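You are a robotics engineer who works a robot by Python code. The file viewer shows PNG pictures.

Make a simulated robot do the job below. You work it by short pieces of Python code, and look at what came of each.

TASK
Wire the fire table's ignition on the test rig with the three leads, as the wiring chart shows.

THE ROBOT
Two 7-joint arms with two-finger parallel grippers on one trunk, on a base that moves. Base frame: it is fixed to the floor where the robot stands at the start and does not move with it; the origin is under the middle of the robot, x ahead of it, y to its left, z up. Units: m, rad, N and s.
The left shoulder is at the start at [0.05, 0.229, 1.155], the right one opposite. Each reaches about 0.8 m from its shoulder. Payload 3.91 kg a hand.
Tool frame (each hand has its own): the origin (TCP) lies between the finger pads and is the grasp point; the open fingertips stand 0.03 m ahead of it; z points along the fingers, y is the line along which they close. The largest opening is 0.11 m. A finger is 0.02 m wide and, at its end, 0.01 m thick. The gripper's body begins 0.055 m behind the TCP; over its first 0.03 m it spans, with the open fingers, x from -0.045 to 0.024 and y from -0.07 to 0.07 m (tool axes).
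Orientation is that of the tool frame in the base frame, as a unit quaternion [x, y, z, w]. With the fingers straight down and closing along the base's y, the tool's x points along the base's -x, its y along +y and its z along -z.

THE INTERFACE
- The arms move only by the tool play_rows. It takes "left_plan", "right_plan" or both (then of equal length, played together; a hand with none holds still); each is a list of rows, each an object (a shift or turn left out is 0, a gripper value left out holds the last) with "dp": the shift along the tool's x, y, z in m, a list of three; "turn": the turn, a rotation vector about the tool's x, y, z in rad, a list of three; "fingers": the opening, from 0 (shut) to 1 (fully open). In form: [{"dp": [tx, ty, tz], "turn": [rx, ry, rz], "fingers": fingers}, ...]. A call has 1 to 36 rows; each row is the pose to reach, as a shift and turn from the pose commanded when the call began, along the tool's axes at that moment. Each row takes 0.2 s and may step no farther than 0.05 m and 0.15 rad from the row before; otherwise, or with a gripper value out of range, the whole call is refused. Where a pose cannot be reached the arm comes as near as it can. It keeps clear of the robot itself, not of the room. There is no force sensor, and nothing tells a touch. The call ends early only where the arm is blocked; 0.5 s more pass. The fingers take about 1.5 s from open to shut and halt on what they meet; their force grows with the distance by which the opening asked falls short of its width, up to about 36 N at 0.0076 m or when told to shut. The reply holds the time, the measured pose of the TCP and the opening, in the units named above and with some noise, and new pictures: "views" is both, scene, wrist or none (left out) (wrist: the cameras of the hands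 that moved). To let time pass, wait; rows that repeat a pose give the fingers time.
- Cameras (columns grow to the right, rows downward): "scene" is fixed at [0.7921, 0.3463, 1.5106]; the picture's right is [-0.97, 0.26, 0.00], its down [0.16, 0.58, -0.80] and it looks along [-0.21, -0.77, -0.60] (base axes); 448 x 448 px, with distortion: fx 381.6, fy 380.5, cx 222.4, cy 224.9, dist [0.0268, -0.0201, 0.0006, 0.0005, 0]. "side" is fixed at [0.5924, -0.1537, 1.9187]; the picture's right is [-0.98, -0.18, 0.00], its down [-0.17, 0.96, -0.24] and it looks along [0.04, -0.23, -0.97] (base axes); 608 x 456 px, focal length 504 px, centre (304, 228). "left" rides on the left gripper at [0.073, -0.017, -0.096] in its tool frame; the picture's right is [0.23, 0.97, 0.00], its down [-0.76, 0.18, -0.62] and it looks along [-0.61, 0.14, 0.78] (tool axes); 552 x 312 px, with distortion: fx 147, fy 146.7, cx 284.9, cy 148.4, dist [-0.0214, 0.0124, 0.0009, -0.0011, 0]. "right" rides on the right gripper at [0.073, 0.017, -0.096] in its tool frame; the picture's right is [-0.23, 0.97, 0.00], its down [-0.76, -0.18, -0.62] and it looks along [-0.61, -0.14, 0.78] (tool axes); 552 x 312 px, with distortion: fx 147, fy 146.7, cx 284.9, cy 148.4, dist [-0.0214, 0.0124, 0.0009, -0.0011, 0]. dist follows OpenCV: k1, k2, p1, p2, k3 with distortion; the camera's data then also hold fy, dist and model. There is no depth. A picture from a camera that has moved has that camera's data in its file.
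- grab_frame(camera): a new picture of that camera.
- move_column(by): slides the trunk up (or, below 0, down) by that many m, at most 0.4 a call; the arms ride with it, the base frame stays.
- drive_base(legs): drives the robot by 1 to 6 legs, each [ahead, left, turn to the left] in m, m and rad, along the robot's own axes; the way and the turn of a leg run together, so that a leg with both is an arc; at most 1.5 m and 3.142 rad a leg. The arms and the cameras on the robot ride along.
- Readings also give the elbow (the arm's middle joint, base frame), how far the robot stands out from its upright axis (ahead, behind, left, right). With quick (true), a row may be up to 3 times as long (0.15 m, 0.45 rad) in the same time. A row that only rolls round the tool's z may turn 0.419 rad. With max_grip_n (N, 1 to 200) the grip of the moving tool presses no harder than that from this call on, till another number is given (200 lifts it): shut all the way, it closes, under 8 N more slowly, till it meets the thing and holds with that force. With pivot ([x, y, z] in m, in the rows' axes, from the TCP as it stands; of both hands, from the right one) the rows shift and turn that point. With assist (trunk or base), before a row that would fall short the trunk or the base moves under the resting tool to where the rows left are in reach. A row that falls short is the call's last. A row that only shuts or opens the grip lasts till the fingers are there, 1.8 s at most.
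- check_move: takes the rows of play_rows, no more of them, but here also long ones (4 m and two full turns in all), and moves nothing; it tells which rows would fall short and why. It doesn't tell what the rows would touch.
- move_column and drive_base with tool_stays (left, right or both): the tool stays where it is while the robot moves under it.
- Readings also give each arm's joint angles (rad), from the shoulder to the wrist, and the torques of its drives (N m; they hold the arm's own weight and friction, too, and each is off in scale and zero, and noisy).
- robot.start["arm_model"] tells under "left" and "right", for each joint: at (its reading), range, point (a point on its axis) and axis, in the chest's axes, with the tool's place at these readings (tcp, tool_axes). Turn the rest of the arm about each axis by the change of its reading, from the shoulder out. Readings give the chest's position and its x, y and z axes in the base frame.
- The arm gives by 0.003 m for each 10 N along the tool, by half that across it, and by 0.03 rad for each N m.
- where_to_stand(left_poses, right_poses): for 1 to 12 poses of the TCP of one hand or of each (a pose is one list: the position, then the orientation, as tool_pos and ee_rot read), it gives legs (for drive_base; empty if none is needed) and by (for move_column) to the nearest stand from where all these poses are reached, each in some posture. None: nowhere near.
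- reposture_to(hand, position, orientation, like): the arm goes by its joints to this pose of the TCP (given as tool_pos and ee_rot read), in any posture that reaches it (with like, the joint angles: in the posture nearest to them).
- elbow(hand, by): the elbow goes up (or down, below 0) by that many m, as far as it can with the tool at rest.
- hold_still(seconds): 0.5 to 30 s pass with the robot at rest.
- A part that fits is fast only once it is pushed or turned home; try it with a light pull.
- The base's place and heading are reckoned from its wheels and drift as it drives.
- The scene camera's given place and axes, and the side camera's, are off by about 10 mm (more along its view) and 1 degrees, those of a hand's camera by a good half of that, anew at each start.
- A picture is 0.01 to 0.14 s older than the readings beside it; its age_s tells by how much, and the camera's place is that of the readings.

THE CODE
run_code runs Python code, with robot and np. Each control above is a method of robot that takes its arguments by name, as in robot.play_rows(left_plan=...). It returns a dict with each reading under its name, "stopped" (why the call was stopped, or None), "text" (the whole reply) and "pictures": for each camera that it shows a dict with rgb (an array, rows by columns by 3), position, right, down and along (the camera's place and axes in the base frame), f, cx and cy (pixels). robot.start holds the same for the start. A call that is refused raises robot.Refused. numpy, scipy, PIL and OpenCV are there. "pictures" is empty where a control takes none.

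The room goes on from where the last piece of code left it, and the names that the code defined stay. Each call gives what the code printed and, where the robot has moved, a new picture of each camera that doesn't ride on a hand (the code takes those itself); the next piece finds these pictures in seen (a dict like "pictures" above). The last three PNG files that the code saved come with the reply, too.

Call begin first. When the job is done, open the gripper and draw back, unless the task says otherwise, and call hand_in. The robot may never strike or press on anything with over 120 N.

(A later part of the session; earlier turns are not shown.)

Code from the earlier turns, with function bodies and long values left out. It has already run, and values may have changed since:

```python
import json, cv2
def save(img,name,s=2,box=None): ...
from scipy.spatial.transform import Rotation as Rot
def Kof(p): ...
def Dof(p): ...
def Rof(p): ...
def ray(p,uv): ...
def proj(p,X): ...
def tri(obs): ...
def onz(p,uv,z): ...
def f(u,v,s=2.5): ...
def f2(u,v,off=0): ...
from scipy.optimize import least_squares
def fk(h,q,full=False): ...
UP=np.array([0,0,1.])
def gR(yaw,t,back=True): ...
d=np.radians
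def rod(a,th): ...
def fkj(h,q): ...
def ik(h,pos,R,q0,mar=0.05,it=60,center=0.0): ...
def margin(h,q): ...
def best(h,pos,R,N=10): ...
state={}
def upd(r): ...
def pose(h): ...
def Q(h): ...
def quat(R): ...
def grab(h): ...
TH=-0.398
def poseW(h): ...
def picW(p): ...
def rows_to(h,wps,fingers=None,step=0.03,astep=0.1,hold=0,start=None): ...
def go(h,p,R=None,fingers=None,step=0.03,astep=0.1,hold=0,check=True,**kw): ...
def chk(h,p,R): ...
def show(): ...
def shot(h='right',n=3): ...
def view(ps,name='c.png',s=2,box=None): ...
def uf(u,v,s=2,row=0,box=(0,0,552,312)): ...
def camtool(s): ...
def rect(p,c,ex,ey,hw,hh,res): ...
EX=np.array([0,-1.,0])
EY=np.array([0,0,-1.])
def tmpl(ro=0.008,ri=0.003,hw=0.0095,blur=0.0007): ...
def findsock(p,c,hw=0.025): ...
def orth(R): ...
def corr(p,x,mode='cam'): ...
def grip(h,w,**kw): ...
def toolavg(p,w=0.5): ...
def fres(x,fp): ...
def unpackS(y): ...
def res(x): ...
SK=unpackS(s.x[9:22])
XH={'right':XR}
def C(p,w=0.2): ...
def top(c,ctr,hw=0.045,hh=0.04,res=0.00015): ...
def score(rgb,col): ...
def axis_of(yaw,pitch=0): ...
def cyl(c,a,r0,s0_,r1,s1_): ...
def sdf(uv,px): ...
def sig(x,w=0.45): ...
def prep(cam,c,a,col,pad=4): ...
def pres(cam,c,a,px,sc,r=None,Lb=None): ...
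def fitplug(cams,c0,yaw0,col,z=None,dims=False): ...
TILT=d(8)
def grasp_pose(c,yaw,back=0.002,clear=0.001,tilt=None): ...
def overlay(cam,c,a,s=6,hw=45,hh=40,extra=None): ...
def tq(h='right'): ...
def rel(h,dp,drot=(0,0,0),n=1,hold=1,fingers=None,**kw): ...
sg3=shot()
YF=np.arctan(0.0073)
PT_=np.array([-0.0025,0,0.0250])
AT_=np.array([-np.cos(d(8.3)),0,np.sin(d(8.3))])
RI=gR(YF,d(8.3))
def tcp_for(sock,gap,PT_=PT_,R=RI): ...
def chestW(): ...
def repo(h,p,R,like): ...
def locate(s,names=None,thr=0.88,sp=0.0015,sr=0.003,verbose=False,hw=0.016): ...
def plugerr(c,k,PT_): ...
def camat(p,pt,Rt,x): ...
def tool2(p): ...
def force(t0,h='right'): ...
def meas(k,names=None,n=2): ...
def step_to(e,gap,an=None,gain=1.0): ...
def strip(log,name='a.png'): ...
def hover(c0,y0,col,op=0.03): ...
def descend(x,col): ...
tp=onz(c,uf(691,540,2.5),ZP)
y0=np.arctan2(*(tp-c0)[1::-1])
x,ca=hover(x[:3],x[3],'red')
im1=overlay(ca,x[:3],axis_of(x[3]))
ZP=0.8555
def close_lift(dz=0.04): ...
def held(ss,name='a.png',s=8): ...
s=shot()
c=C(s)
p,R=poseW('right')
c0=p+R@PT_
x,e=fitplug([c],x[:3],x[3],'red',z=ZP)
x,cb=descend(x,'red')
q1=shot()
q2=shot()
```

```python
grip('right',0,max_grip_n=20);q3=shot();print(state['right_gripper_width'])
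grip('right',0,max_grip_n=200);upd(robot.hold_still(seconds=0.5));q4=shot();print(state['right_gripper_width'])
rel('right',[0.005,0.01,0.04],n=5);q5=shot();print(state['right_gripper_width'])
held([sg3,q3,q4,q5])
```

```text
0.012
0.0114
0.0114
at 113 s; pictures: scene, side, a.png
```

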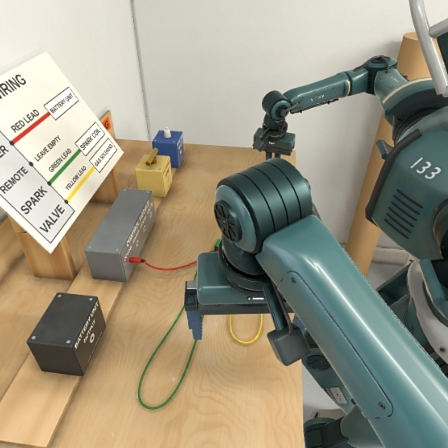

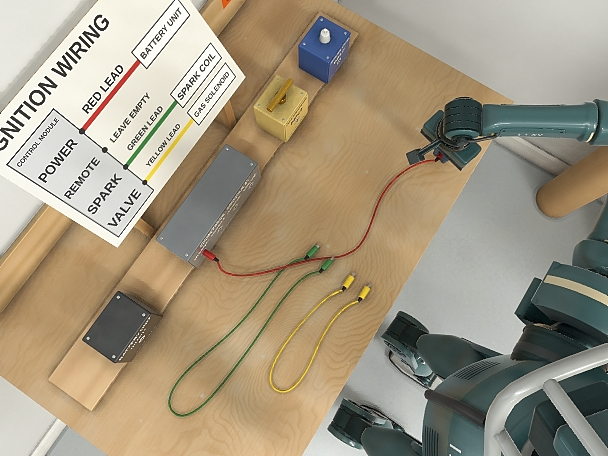

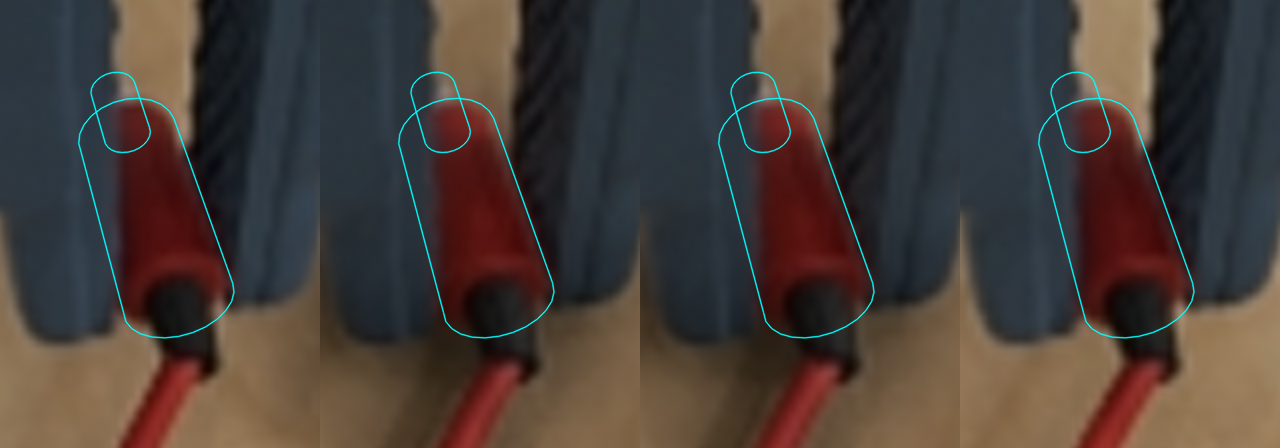

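```python
pb=tcp_for(SK['bat'],0.0)
for th in[0.3,0.38,0.45]:
    Rz=Rot.from_euler('z',-th).as_matrix();q,e=ik('right',Rz@(pb-chestW()),Rz@RI,[1.57,.11,-1.66,1.12,-1.66,1.42,-1.8]);print(th,np.round(q,2),e)
go('right',[0.66,-0.33,1.02],gR(d(-80),TILT),step=0.02,check=False)
go('right',[0.72,-0.12,1.15],gR(d(-25),TILT),step=0.02,check=False);show()
s=shot();view([s],'a.png',2)
```

```text
0.3 [ 1.49 -0.35 -1.65  0.14 -1.64  1.36 -2.34] 0.014770625976464573
0.38 [ 1.5  -0.22 -1.66  0.25 -1.63  1.39 -2.28] 8.830450549862899e-05
0.45 [ 1.51  0.02 -1.67  0.61 -1.65  1.39 -2.09] 9.04953466193907e-05
left [0.6018 0.3313 1.129 ] yaw -79.8 tilt 9.9 roll -0.1 q [ 1.83  1.31 -1.34  2.07 -1.16  1.81  2.6 ] w 0.11
right [ 0.7217 -0.1199  1.1502] yaw -24.7 tilt 8.2 roll -0.0 q [ 1.96  0.6  -1.54  1.66 -1.37  1.78 -1.64] w 0.0114
base [0.243, -0.0713, -0.404] chestW [0.2514 0.0302 1.1659] t 118.6
at 119 s; pictures: scene, side, a.png
```

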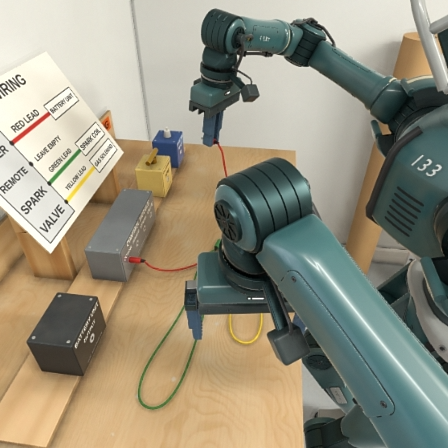

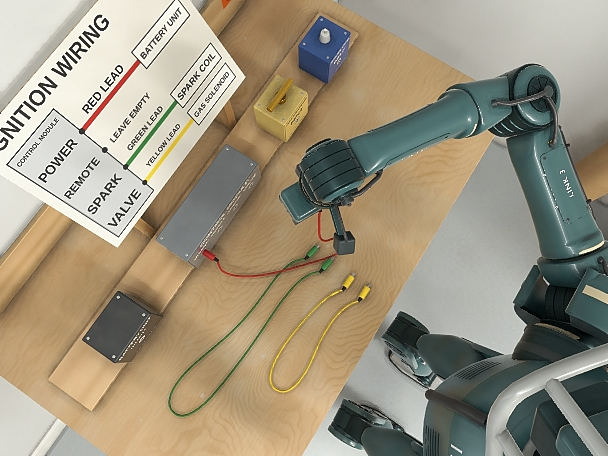

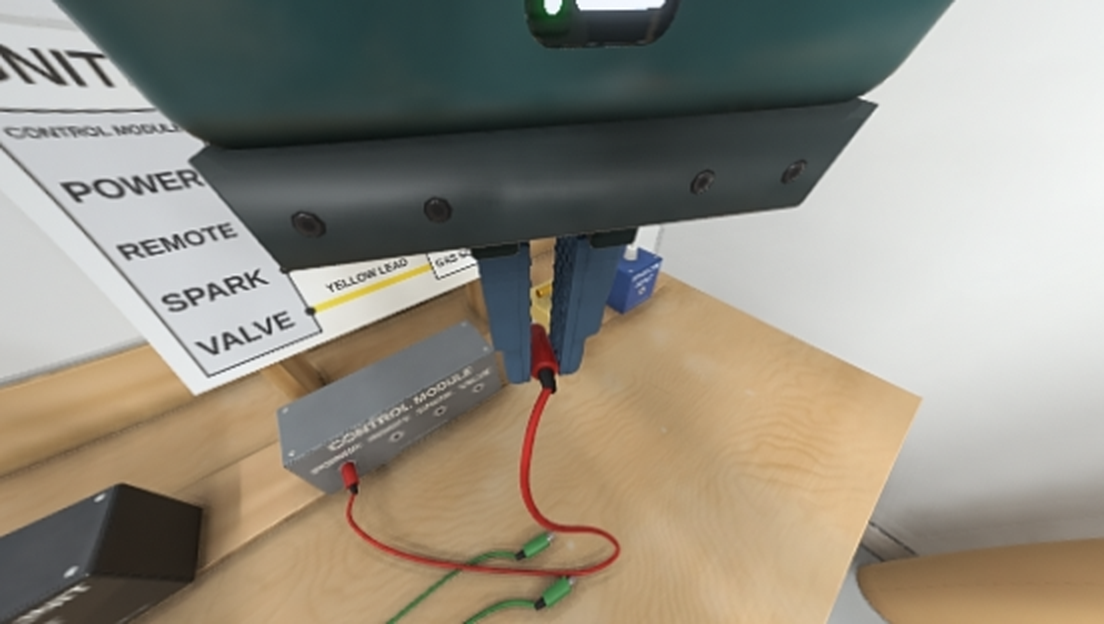

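```python
go('right',[0.72,-0.10,1.23],gR(d(-25),TILT),step=0.02,check=False)
r=upd(robot.drive_base(legs=[[0,0.04,0],[0,0,0.52]]));show()
s=shot();view([s],'a.png',2)
```

```text
left [0.4038 0.5064 1.1285] yaw -50.2 tilt 10.1 roll -0.1 q [ 1.83  1.31 -1.34  2.07 -1.17  1.81  2.6 ] w 0.11
right [0.7213 0.1894 1.2289] yaw 4.5 tilt 7.7 roll 0.2 q [ 2.19  0.49 -1.65  1.47 -1.18  1.81 -1.7 ] w 0.0114
base [0.26, -0.0334, 0.119] chestW [0.2498 0.0693 1.1683] t 122.8
at 123 s; pictures: scene, side, a.png
```

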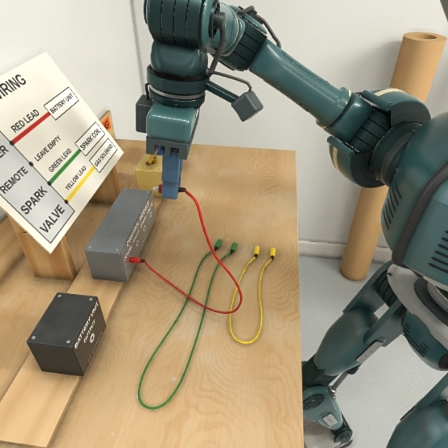

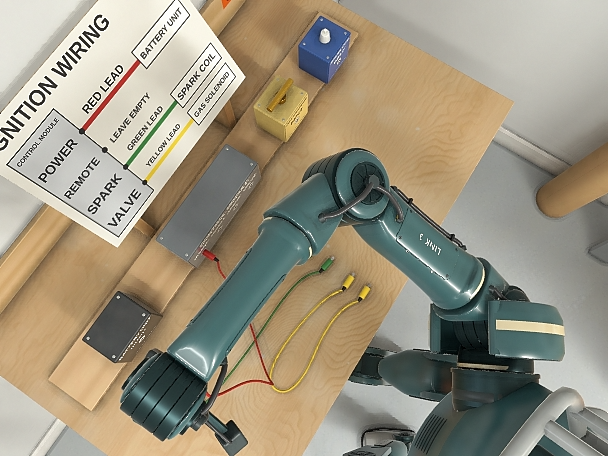

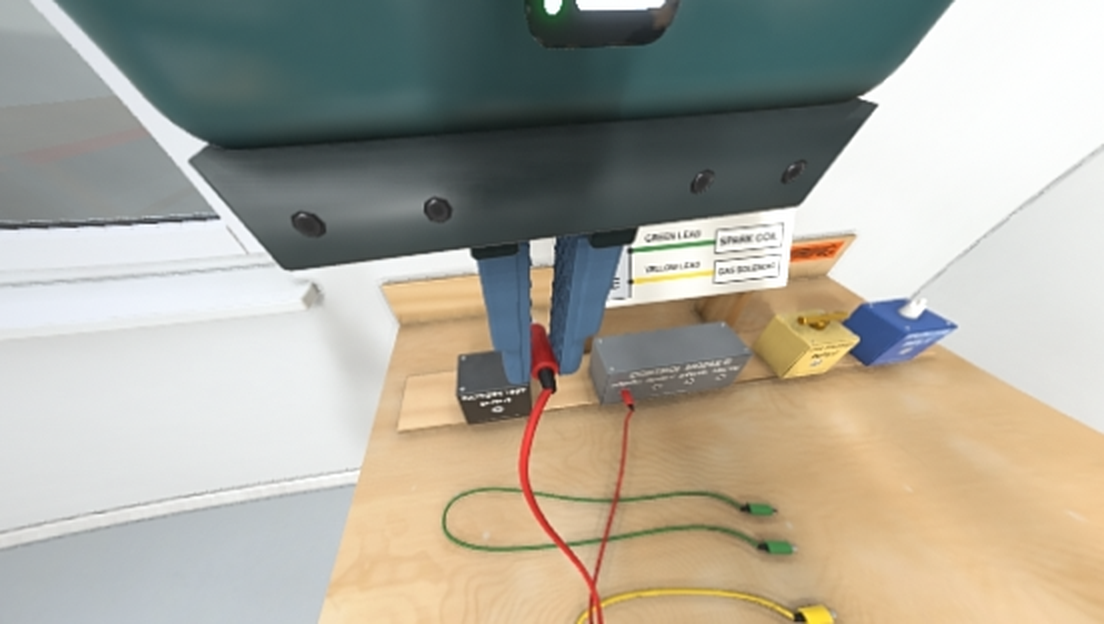

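```python
go('right',[0.77,0.27,1.08],gR(d(5),TILT),step=0.02,check=False)
bs=[]
for p,y,t in [([0.80,0.20,1.0],0,8),([0.82,0.18,0.94],0,15),([0.84,0.205,0.925],0,8),([0.83,0.28,0.93],0,8),([0.82,0.24,0.955],0,8),([0.835,0.22,0.925],0,8)]:
    go('right',p,gR(d(y),d(t)),check=False,step=0.02);s=shot(n=2);bs.append(s)
    print(np.array(p)-s['tool'][0],Rot.from_matrix(s['tool'][1]@gR(d(y),d(t)).T).as_rotvec(),Q('right'))
g=np.vstack([np.hstack([rect(C(s),SK['bat']+[0,0,0.008],EX,EY,.065,.05,.0003) for s in bs[i:i+3]]) for i in(0,3)]);save(g,'a.png',1);view([bs[1],bs[-1]],'b.png',2)
```

```text
[0.0012 0.0004 0.0005] [0.0029 0.0034 0.0007] [ 1.805  0.532 -1.857  1.491 -1.492  1.407 -1.688]
[-0.001  -0.0019  0.    ] [-0.0061 -0.0033  0.0012] [ 1.731  0.565 -1.943  1.541 -1.698  1.276 -1.616]
[-0.0001  0.0007 -0.0005] [ 0.0057 -0.0001  0.0009] [ 1.653  0.473 -1.888  1.286 -1.557  1.285 -1.803]
[ 0.0004 -0.0009 -0.0013] [-0.0027  0.0002  0.0022] [ 1.614  0.218 -1.852  0.998 -1.524  1.332 -1.836]
[-0.0002  0.0018  0.0015] [-0.0022 -0.0017  0.0003] [ 1.698  0.38  -1.878  1.255 -1.517  1.335 -1.754]
[ 0.0013 -0.0006 -0.0007] [-0.0027  0.0002  0.0022] [ 1.653  0.421 -1.897  1.248 -1.545  1.286 -1.789]
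at 133 s; pictures: scene, side, a.png, b.png
```

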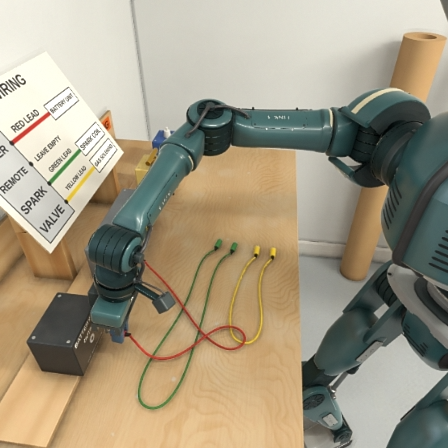

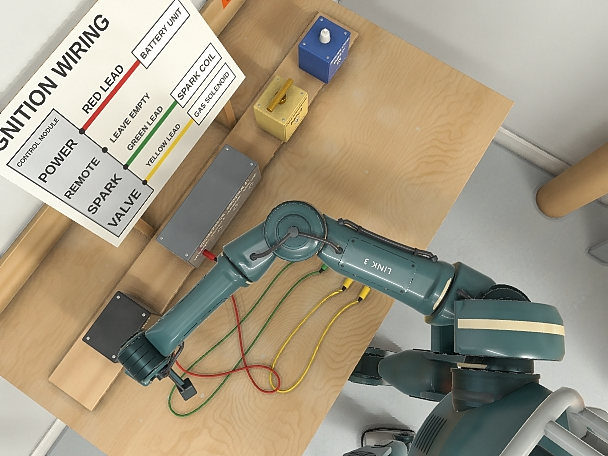

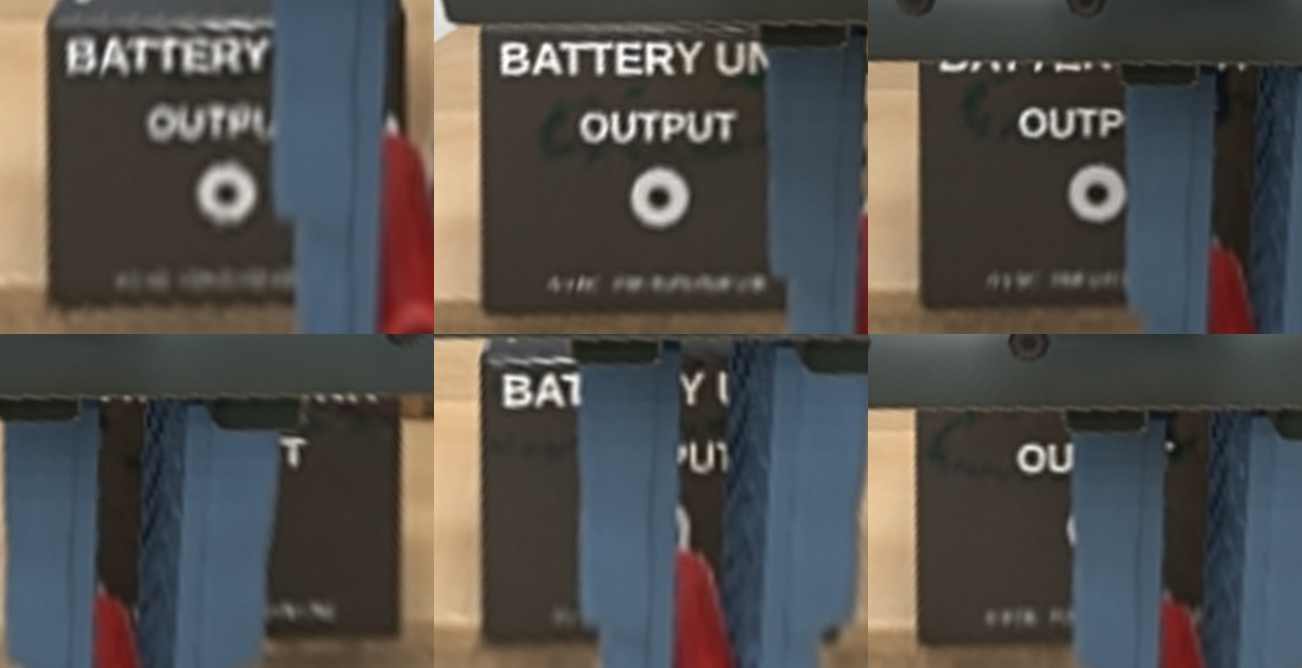

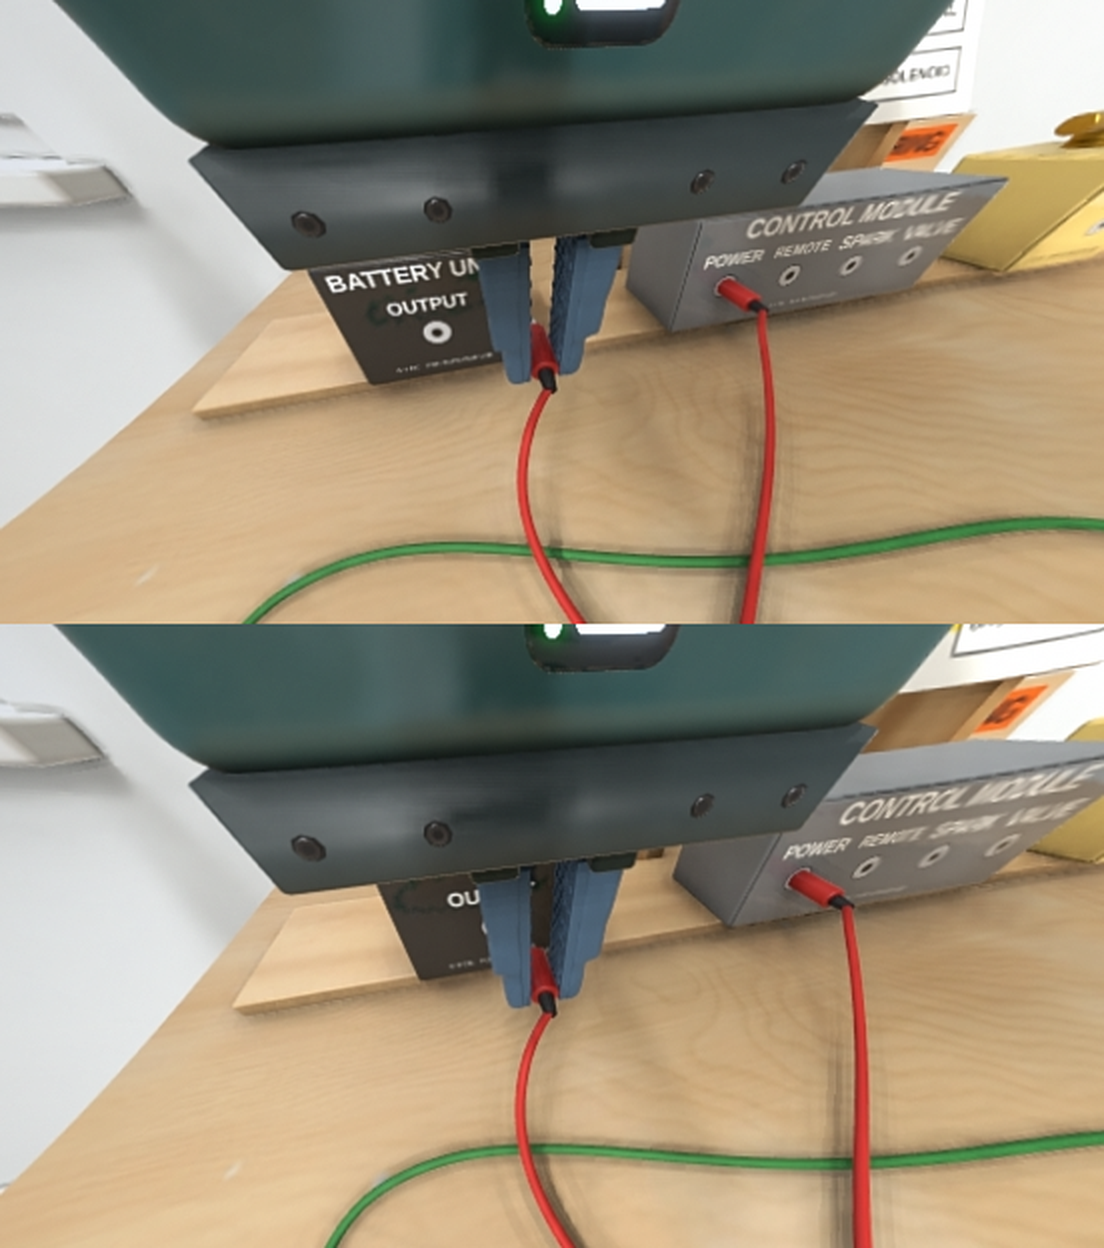

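```python
def ba(shs,free,fixed,thr=0.86,shift=True,SK0=None):
    SK0=SK0 or SK;ob=[]
    for i,s in enumerate(shs):
        c=C(s)
        for k in free+fixed:
            uv,sc,_=findsock(c,SK0[k],0.02)
            if sc>thr: ob.append((i,k,uv))
    piv=SK0['rem']
    def pts_(x):
        Rz=Rot.from_euler('z',x[2]).as_matrix();P={k:piv+Rz@(SK0[k]-piv)+[x[0],x[1],0] for k in SK0}
        for j,k in enumerate(free): P[k]=P[k]+x[3+3*j:6+3*j]
        return P
    n0=3+3*len(free)
    def cams(x):
        out=[]
        for s,e in zip(shs,x[n0:].reshape(-1,6)):
            pt,Rt=toolavg(s,0.2);out.append(camat(s,pt+e[:3],Rot.from_rotvec(e[3:]).as_matrix()@Rt,XH[s['h']]))
        return out
    def res(x):
        P=pts_(x);cs=cams(x)
        return np.r_[np.concatenate([(proj(cs[i],P[k])[0]-uv)/(0.1+0.25*(np.linalg.norm(uv-[285,148])/200)**2) for i,k,uv in ob]),x[:3]/(0.02 if shift else 1e-5),x[3:n0]/np.tile([.001,.003,.0004],len(free)),(x[n0:].reshape(-1,6)/np.array([.0008]*3+[.002]*3)).ravel()]
    r=least_squares(res,np.zeros(n0+6*len(shs)),x_scale=1e-3)
    print([(i,k) for i,k,_ in ob]);print('x',r.x[:n0]*1000,'sd',np.sqrt(np.diag(np.linalg.inv(r.jac.T@r.jac)))[:n0]*1000,'chi',np.sqrt(np.mean(r.fun[:2*len(ob)]**2)));print(r.x[n0:].reshape(-1,6)*1000)
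    return pts_(r.x),cams(r.x),r.x[2]
SKA=dict(SK);YFA=YF
SKn,bc,dy=ba(bs,['bat'],['rem','spk','val']);print(SKn['bat'],dy)
MASK=np.zeros((624,1104),np.uint8)
for poly in[[(0,0),(50,0),(190,160),(280,272),(803,208),(880,103),(960,0)],[(467,240),(531,236),(533,385),(507,387),(499,356),(487,351),(475,262)],[(552,233),(639,224),(639,246),(621,251),(604,331),(589,341),(583,375),(556,379),(548,330)],[(526,317),(548,319),(562,372),(560,396),(528,396)]]:
    cv2.fillPoly(MASK,[np.array(poly)],255)
MASK=cv2.resize(MASK,(552,312),interpolation=cv2.INTER_AREA)[::-1,::-1]>0
MASK=cv2.dilate(MASK.astype(np.uint8),np.ones((3,3)))
im=bs[4]['rgb'].copy();im[MASK>0]//=2;save(im[::-1,::-1],'a.png',4,(180,90,380,220))
```

```text
[(0, 'bat'), (0, 'rem'), (0, 'spk'), (1, 'bat'), (1, 'rem'), (1, 'spk'), (1, 'val'), (2, 'bat'), (2, 'rem'), (2, 'spk'), (3, 'rem'), (4, 'rem'), (4, 'spk'), (5, 'rem'), (5, 'spk')]
x [ 0.3741 -3.329   0.1992 -0.1772  0.251  -0.0619] sd [0.573  0.8126 2.799  0.7935 0.7778 0.377 ] chi 0.16176405964292587
[[ 0.3843 -0.2132 -0.4327  0.1598 -0.0053  0.8046]
 [ 0.1962 -0.5773  0.8902 -0.304  -0.407  -0.2571]
 [-0.4011  0.5016  0.2541 -0.1356 -0.0074 -0.4065]
 [-0.1682  0.0508 -0.363   0.7099  0.1627 -0.3062]
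 [ 0.0481  0.1696 -0.3171  0.6389  0.116   0.1216]
 [-0.0599  0.0737 -0.2218  0.4013  0.0839 -0.1696]]
[0.8847 0.2365 0.8993] 0.00019919649373105727
at 133 s; pictures: a.png
```

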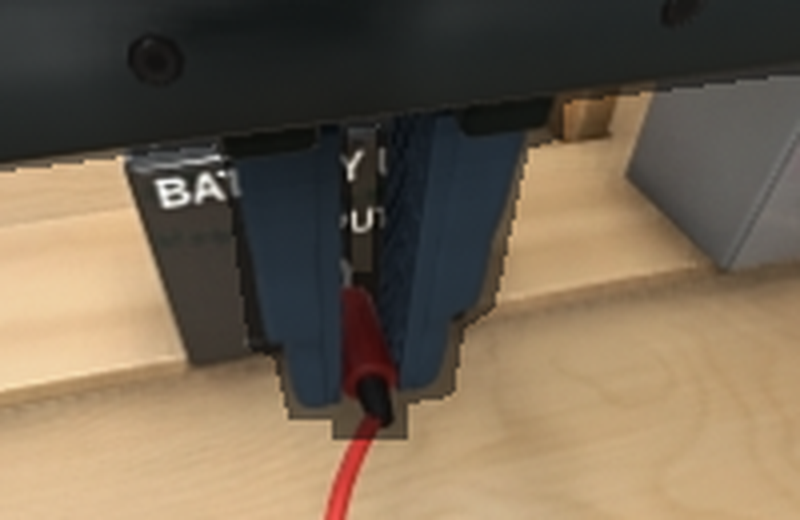

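```python
SK=SKn;YF=YFA+dy;A_=axis_of(YF);L_=np.cross(UP,A_);RI=gR(YF,d(8.3))
FR=0.0004
def facerect(c,k,hw,hh):
    ctr=SK[k]+np.array([0,0,0.006]);g=rect(c,ctr,-L_,EY,hw,hh,FR).astype(np.float32)[...,1]
    m=dict(c);m['rgb']=np.repeat((255*(1-MASK))[...,None],3,2).astype(np.uint8);v=rect(m,ctr,-L_,EY,hw,hh,FR)[...,0]>240
    return g,v,ctr
REF={}
def setref(c,k,hw=0.032,hh=0.028):
    g,v,ctr=facerect(c,k,hw,hh);REF[k]=(g,v,hw,hh)
def facematch(c,k):
    g0,v0,hw,hh=REF[k];g,v,ctr=facerect(c,k,hw,hh)
    vb=lambda a,m,s:cv2.GaussianBlur(a*m,(0,0),s)/np.maximum(cv2.GaussianBlur(m.astype(np.float32),(0,0),s),1e-3)
    N=12;sc=np.full((2*N+1,2*N+1),-1.);g=vb(g,v,1.2);g0=vb(g0,v0,0.6);H,W=g.shape
    for iy in range(-N,N+1):
        for ix in range(-N,N+1):
            a=np.roll(g0,(iy,ix),(0,1));m=np.roll(v0,(iy,ix),(0,1))&v;m[:N]=m[-N:]=False;m[:,:N]=m[:,-N:]=False
            if m.sum()>200: sc[iy+N,ix+N]=np.corrcoef(a[m],g[m])[0,1]
    y,x=np.unravel_index(np.argmax(sc),sc.shape)
    if not(0<x<2*N and 0<y<2*N): return None
    dx=.5*(sc[y,x-1]-sc[y,x+1])/(sc[y,x-1]-2*sc[y,x]+sc[y,x+1]);dy=.5*(sc[y-1,x]-sc[y+1,x])/(sc[y-1,x]-2*sc[y,x]+sc[y+1,x])
    gy,gx=np.gradient(g);w=(gx**2+gy**2)*cv2.erode(v.astype(np.uint8),np.ones((3,3)))*v0;Y,X=np.mgrid[:H,:W];cx=(w*X).sum()/w.sum()-(W-1)/2;cy=(w*Y).sum()/w.sum()-(H-1)/2
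    P=ctr-L_*cx*FR+EY*cy*FR;Pobs=P-L_*(x+dx-N)*FR+EY*(y+dy-N)*FR
    return P,proj(c,Pobs)[0],sc[y,x]
def locate(s,names=None,thr=0.88,sp=0.001,sr=0.0025,verbose=False,hw=0.016,face=None):
    c=C(s);ob=[];nm=[]
    for k in (names or SK):
        uv,sc,_=findsock(c,SK[k],hw)
        if sc>thr: ob.append((SK[k],uv,0.1+0.25*(np.linalg.norm(uv-[285,148])/200)**2));nm.append(k)
    if face in REF:
        m=facematch(c,face)
        if m and m[2]>0.7: ob.append((m[0],m[1],0.2));nm.append('face%.2f'%m[2])
    pt,Rt=c['tc'];x0=XH[s['h']]
    def cam(e): return camat(s,pt+e[:3],Rot.from_rotvec(e[3:]).as_matrix()@Rt,x0)
    def res(e):
        cc=cam(e);return np.r_[np.concatenate([(proj(cc,P)[0]-uv)/w for P,uv,w in ob]+[[]]),e[:3]/sp,e[3:]/sr]
    r=least_squares(res,np.zeros(6),x_scale=1e-3);o=cam(r.x);o['info']='%s e=%s res=%.1f'%(nm,np.round(r.x[:3]*1000,1),np.abs(r.fun[:-6]).max() if ob else 0)
    return o
def meas(k,names=None,n=2):
    s=shot(n=n);c=locate(s,names,face=k);e,an=plugerr(c,k,PT_);return e,an,c
setref(bc[1],'bat',0.036,0.028)
for s in bs[2:]: print(locate(s,face='bat')['info'])
PT_=np.array([-0.0022,0,0.025])
def align(k,gaps=(0.018,0.0135,0.012)):
    go('right',tcp_for(SK[k],0.025,PT_,RI),RI,step=0.01,hold=1,check=False)
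    e,an,c=meas(k);print(np.round(e*1000,1),np.round(an,1),c['info'])
    for gap in gaps:
        step_to(e,gap,gain=0.8);e,an,c=meas(k);print(np.round(e*1000,1),np.round(an,1),c['info'])
    return e,c
e,c=align('bat');pt,Rt=c['tc']
save(overlay(c,pt+Rt@PT_,Rt@AT_,s=8,extra=[SK['bat']]),'a.png',1.2)
```

```text
['rem', 'spk', 'bat', 'face0.98'] e=[-0.4  0.5  0.2] res=0.4
['rem', 'face0.91'] e=[-0.6  0.5 -0.9] res=0.4
['rem', 'spk', 'face0.97'] e=[ 0.3 -0.  -0.1] res=0.2
['rem', 'spk', 'face0.96'] e=[0.  0.3 0.1] res=0.3
[24.3  0.7 -0.5] [-0.4 -0.2] ['rem', 'spk', 'face0.93'] e=[-0.5  0.9 -0.4] res=0.2
[17.2 -0.9 -0.6] [-0.5 -0.5] ['rem', 'face0.84'] e=[ 0.2 -0.5  0.4] res=0.1
[13.9 -0.3  1.4] [-0.5 -0.4] ['face0.77'] e=[ 0.5 -0.5  0.8] res=0.2
[11.2 -0.1 -0.6] [-0.5 -0.4] ['rem', 'face0.76'] e=[ 0.  -0.3  0.5] res=0.4
at 135 s; pictures: scene, side, a.png
```

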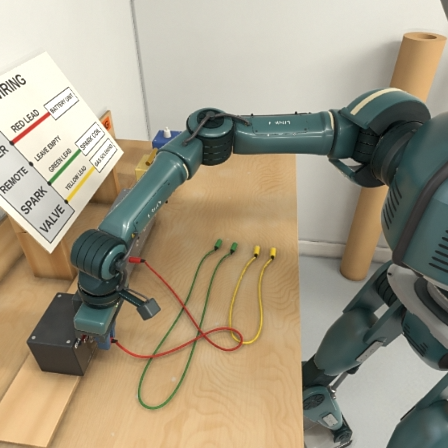

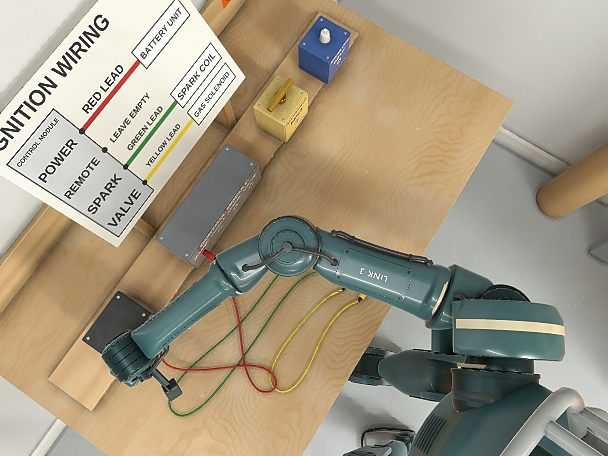

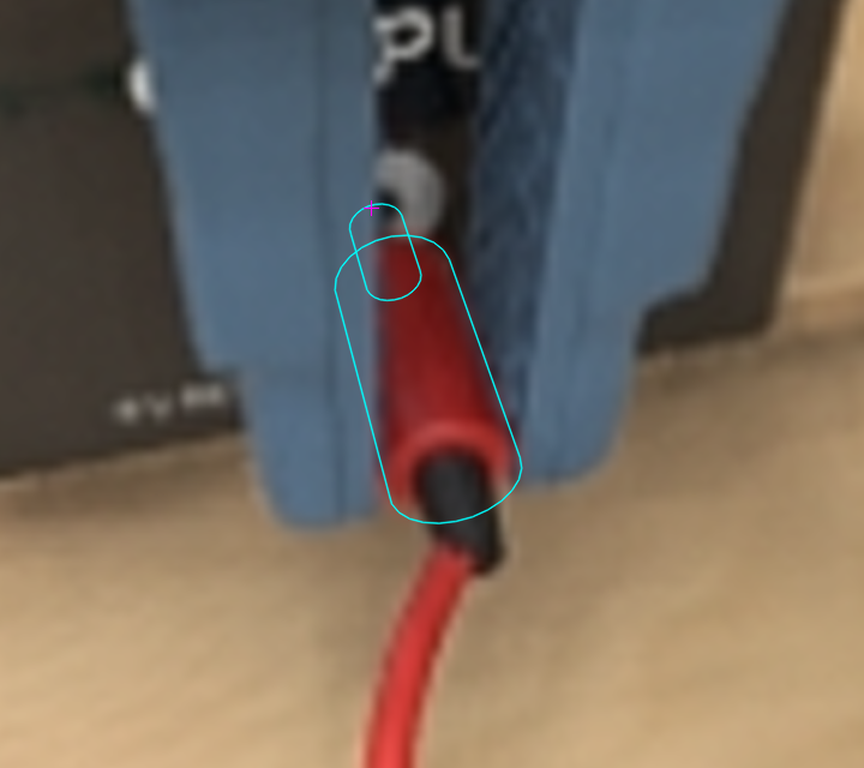

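```python
def push(k,e):
    t0=tq();log=[]
    for i in range(14):
        corr_=(-L_*e[1]-UP*e[2])*0.5 if e[0]>0.0095 else np.zeros(3)
        rel('right',A_*0.002+corr_);e,an,c=meas(k);F=force(t0);F=Rot.from_euler('z',state['robot x, y, heading'][2]-TH).apply(F);log.append((c,None))
        print(np.round(e*1000,1),np.round(an,1),np.round(F,1),np.round(poseW('right')[0],4),c['info'])
        if F[0]>17 or (F[0]>10 and e[0]>0.0075):break
    strip([log[j] for j in np.linspace(0,len(log)-1,4).round().astype(int)])
    return t0,e
t0,e=push('bat',e)
```

```text
[ 9.5 -0.5 -0.3] [-0.4 -0.5] [ 0.8 -0.   0.9] [0.8559 0.2358 0.9237] [] e=[0. 0. 0.] res=0.0
[8.5 0.2 0.7] [-0.3 -0.5] [ 3.3 -0.3 -0.2] [0.8562 0.2365 0.9244] ['rem'] e=[0.3 0.  0.3] res=0.2
[ 7.  -1.1  0.4] [-0.4 -0.6] [ 5.6 -0.3 -0.1] [0.8584 0.2346 0.9245] [] e=[0. 0. 0.] res=0.0
[ 6.3 -0.4  1.5] [-0.4 -0.8] [ 8.2  0.5 -0.1] [0.859  0.2356 0.926 ] [] e=[0. 0. 0.] res=0.0
[ 4.9 -0.5 -0.3] [-0.4 -1. ] [10.2  1.9 -1.5] [0.8608 0.2358 0.9238] [] e=[0. 0. 0.] res=0.0
[2.1 0.1 0.6] [-0.5 -0.9] [10.2  4.2 -1.9] [0.8638 0.2368 0.9247] ['rem'] e=[-0.5 -0.3  0.1] res=0.2
[ 0.6 -0.1  0.2] [-0.4 -1. ] [10.8  3.  -1.7] [0.8653 0.2365 0.9244] ['rem'] e=[-0.4 -0.2  0.1] res=0.1
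[ 0.3 -0.1  0. ] [-0.5 -1.1] [14.1  5.1 -1.9] [0.8653 0.2366 0.9245] [] e=[0. 0. 0.] res=0.0
[ 0.3  0.1 -0. ] [-0.2 -1.4] [21.2  6.3 -2.8] [0.8655 0.2365 0.9245] [] e=[0. 0. 0.] res=0.0
at 140 s; pictures: scene, side, a.png
```

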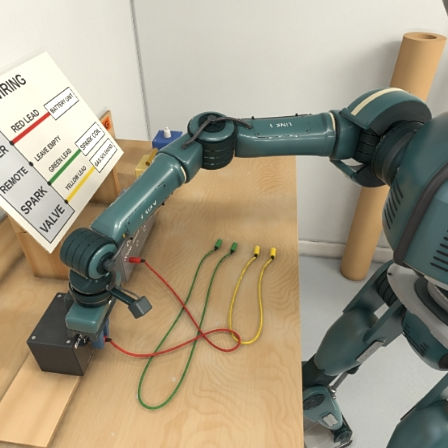

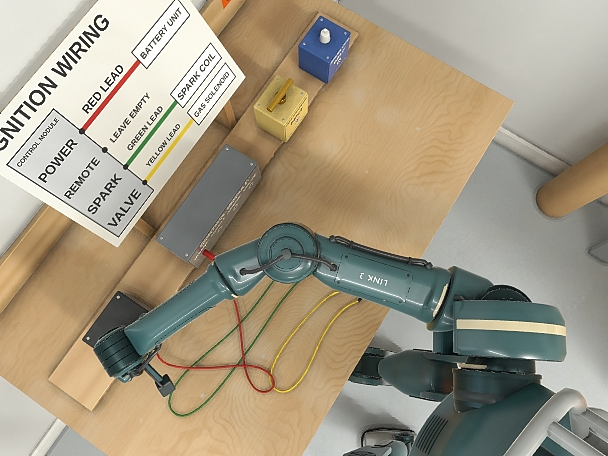

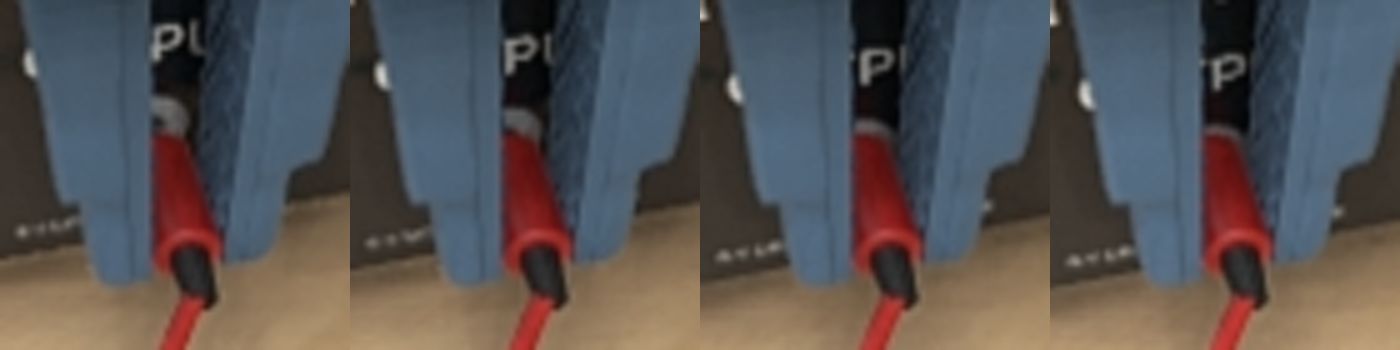

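```python
def FW(t0): return Rot.from_euler('z',state['robot x, y, heading'][2]-TH).apply(force(t0))
def test_release(k,t0):
    p0=poseW('right')[0]
    def rep(tag): print(tag,np.round((poseW('right')[0]-p0)*1000,1),np.round(FW(t0),1))
    rel('right',-A_*0.005,n=2);rep('ease');tot=0.005
    for i in range(6):
        rel('right',-A_*0.001);tot+=0.001;rep('pull')
        if FW(t0)[0]<-2.5 or (poseW('right')[0]-p0)@A_<-0.002:break
    rel('right',A_*0.006,n=2);rep('press')
    rel('right',-A_*0.0035);rep('ease')
    grip('right',0.03);s1_=shot()
    rel('right',-A_*0.012+UP*0.045,n=4);s2_=shot()
    save(np.hstack([cv2.resize(s['rgb'][::-1,::-1][130:230,215:325],None,fx=6,fy=6,interpolation=cv2.INTER_CUBIC) for s in[s1_,s2_]]),'a.png',1)
test_release('bat',t0)
```

```text
ease [-0.3 -0.  -0.3] [ 7.8  1.3 -1.2]
pull [-0.4 -0.2 -0.3] [ 5.   0.2 -0.9]
pull [-0.5 -0.1 -0.4] [ 1.2 -0.1 -1. ]
pull [-0.6 -0.1 -0.5] [-1.7 -1.  -1.6]
pull [-0.7 -0.2 -0.6] [-4.1 -1.9 -1.7]
press [-0.4  0.1 -0.3] [ 8.5  2.5 -2.6]
ease [-0.4  0.  -0.4] [ 2.8  1.  -2.5]
at 146 s; pictures: scene, side, a.png
```

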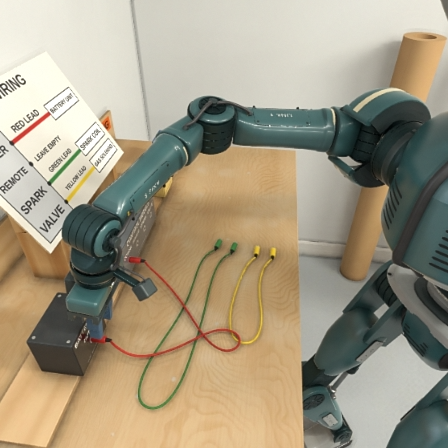

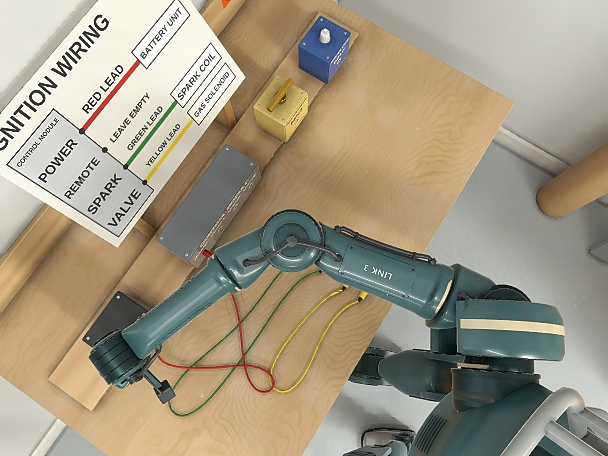

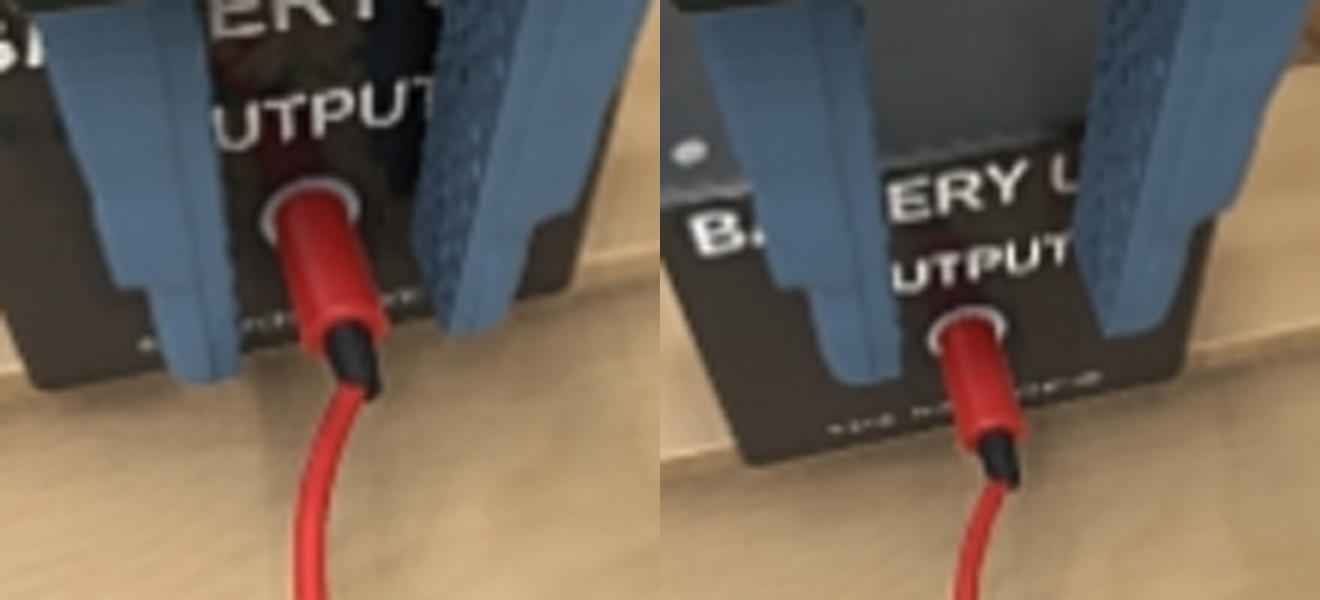

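```python
go('right',[0.72,0.16,1.08],gR(d(15),TILT),check=False,fingers=1)
r=upd(robot.drive_base(legs=[[0,0,-0.52],[0,-0.06,0]]));show()
vs=[]
for p,y,t in [([0.81,-0.11,0.97],0,10),([0.82,-0.22,0.95],0,20),([0.83,-0.31,0.94],0,12),([0.81,-0.39,0.98],0,25),([0.83,-0.48,0.94],0,12),([0.80,-0.45,1.02],15,20),([0.80,-0.32,1.01],-20,20)]:
    go('right',p,gR(d(y),d(t)),check=False,step=0.03);s=shot(n=2);vs.append(s)
    print(np.array(p)-s['tool'][0],Rot.from_matrix(s['tool'][1]@gR(d(y),d(t)).T).as_rotvec(),Q('right'))
SKn,vc,dy=ba(vs,['sol','coil'],['rem','spk','val']);print(SKn)
view([vs[2],vs[4]],'a.png',2);view([vs[3],vs[5],vs[6]],'b.png',2)
```

```text
left [0.602  0.31   1.1282] yaw -80.1 tilt 10.1 roll -0.3 q [ 1.83  1.31 -1.34  2.07 -1.16  1.81  2.6 ] w 0.11
right [ 0.7011 -0.1451  1.0817] yaw -15.2 tilt 8.2 roll 0.2 q [ 1.99  0.69 -1.75  1.86 -1.38  1.54 -1.74] w 0.11
base [0.2367, -0.0853, -0.4] chestW [0.2503 0.0089 1.1663] t 151.1
[-0.001  -0.0008  0.0017] [0.0013 0.0053 0.0021] [ 1.703  0.443 -1.81   1.405 -1.56   1.311 -2.183]
[ 0.0011 -0.0003  0.0011] [ 0.0015 -0.0034 -0.0005] [ 1.712  0.754 -1.887  1.595 -1.754  1.119 -2.236]
[ 0.0015  0.     -0.0064] [ 0.0026 -0.0066  0.0015] [ 1.707  0.831 -1.894  1.368 -1.543  1.187 -2.606]
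[-0.0028  0.0013  0.0012] [-0.0041  0.0059  0.0015] [ 1.761  1.114 -1.866  1.543 -1.676  1.058 -2.676]
[ 0.0069 -0.019  -0.007 ] [ 0.0028 -0.0458 -0.0036] [ 1.611  1.023 -1.747  1.145 -1.522  1.199 -3.018]
[-0.0225  0.0092  0.0689] [-0.0177  0.0825 -0.2568] [ 1.616  1.038 -1.726  1.178 -1.546  1.21  -3.007]
[-0.      0.0017 -0.0004] [-0.0008  0.003  -0.0041] [ 1.744  0.972 -1.709  1.632 -1.77   1.389 -2.112]
[(0, 'sol'), (0, 'coil'), (0, 'spk'), (0, 'val'), (1, 'coil'), (1, 'rem'), (1, 'spk'), (2, 'sol'), (2, 'coil'), (2, 'spk'), (2, 'val'), (3, 'coil'), (3, 'val'), (4, 'sol'), (4, 'coil'), (5, 'sol'), (5, 'coil'), (6, 'sol'), (6, 'coil'), (6, 'val')]
x [-0.037   5.3211  2.195  -0.3928  0.3355  0.1677 -0.1476 -0.6346 -0.0234] sd [0.5296 0.452  2.3797 0.4741 0.3791 0.259  0.779  0.6603 0.3071] chi 0.2763664924996671
[[ 0.5659  0.2686 -0.2864  1.177  -0.0964 -0.1103]
 [-0.093  -0.3749  0.5218 -0.1483 -0.1982 -1.8275]
 [ 0.5393 -0.3004 -1.1546 -0.1673  0.2817 -0.4699]
 [-0.4875  0.0723  0.511   0.8585  0.0025  0.28  ]
 [ 0.0036  0.1535 -0.6272 -0.4952  0.2583  0.1813]
 [-0.627  -0.0535 -0.7071  0.0563  0.5047 -0.0163]
 [ 0.0988  0.2259  0.5546 -2.6497 -0.4093  3.4742]]
{'pow': array([0.8863, 0.0343, 0.8993]), 'rem': array([ 0.8868, -0.0221,  0.8993]), 'spk': array([ 0.8873, -0.0785,  0.8993]), 'val': array([ 0.8879, -0.1348,  0.8993]), 'sol': array([ 0.8894, -0.3109,  0.8995]), 'coil': array([ 0.8914, -0.4816,  0.8993]), 'bat': array([0.8841, 0.2418, 0.8993])}
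at 160 s; pictures: scene, side, a.png, b.png
```

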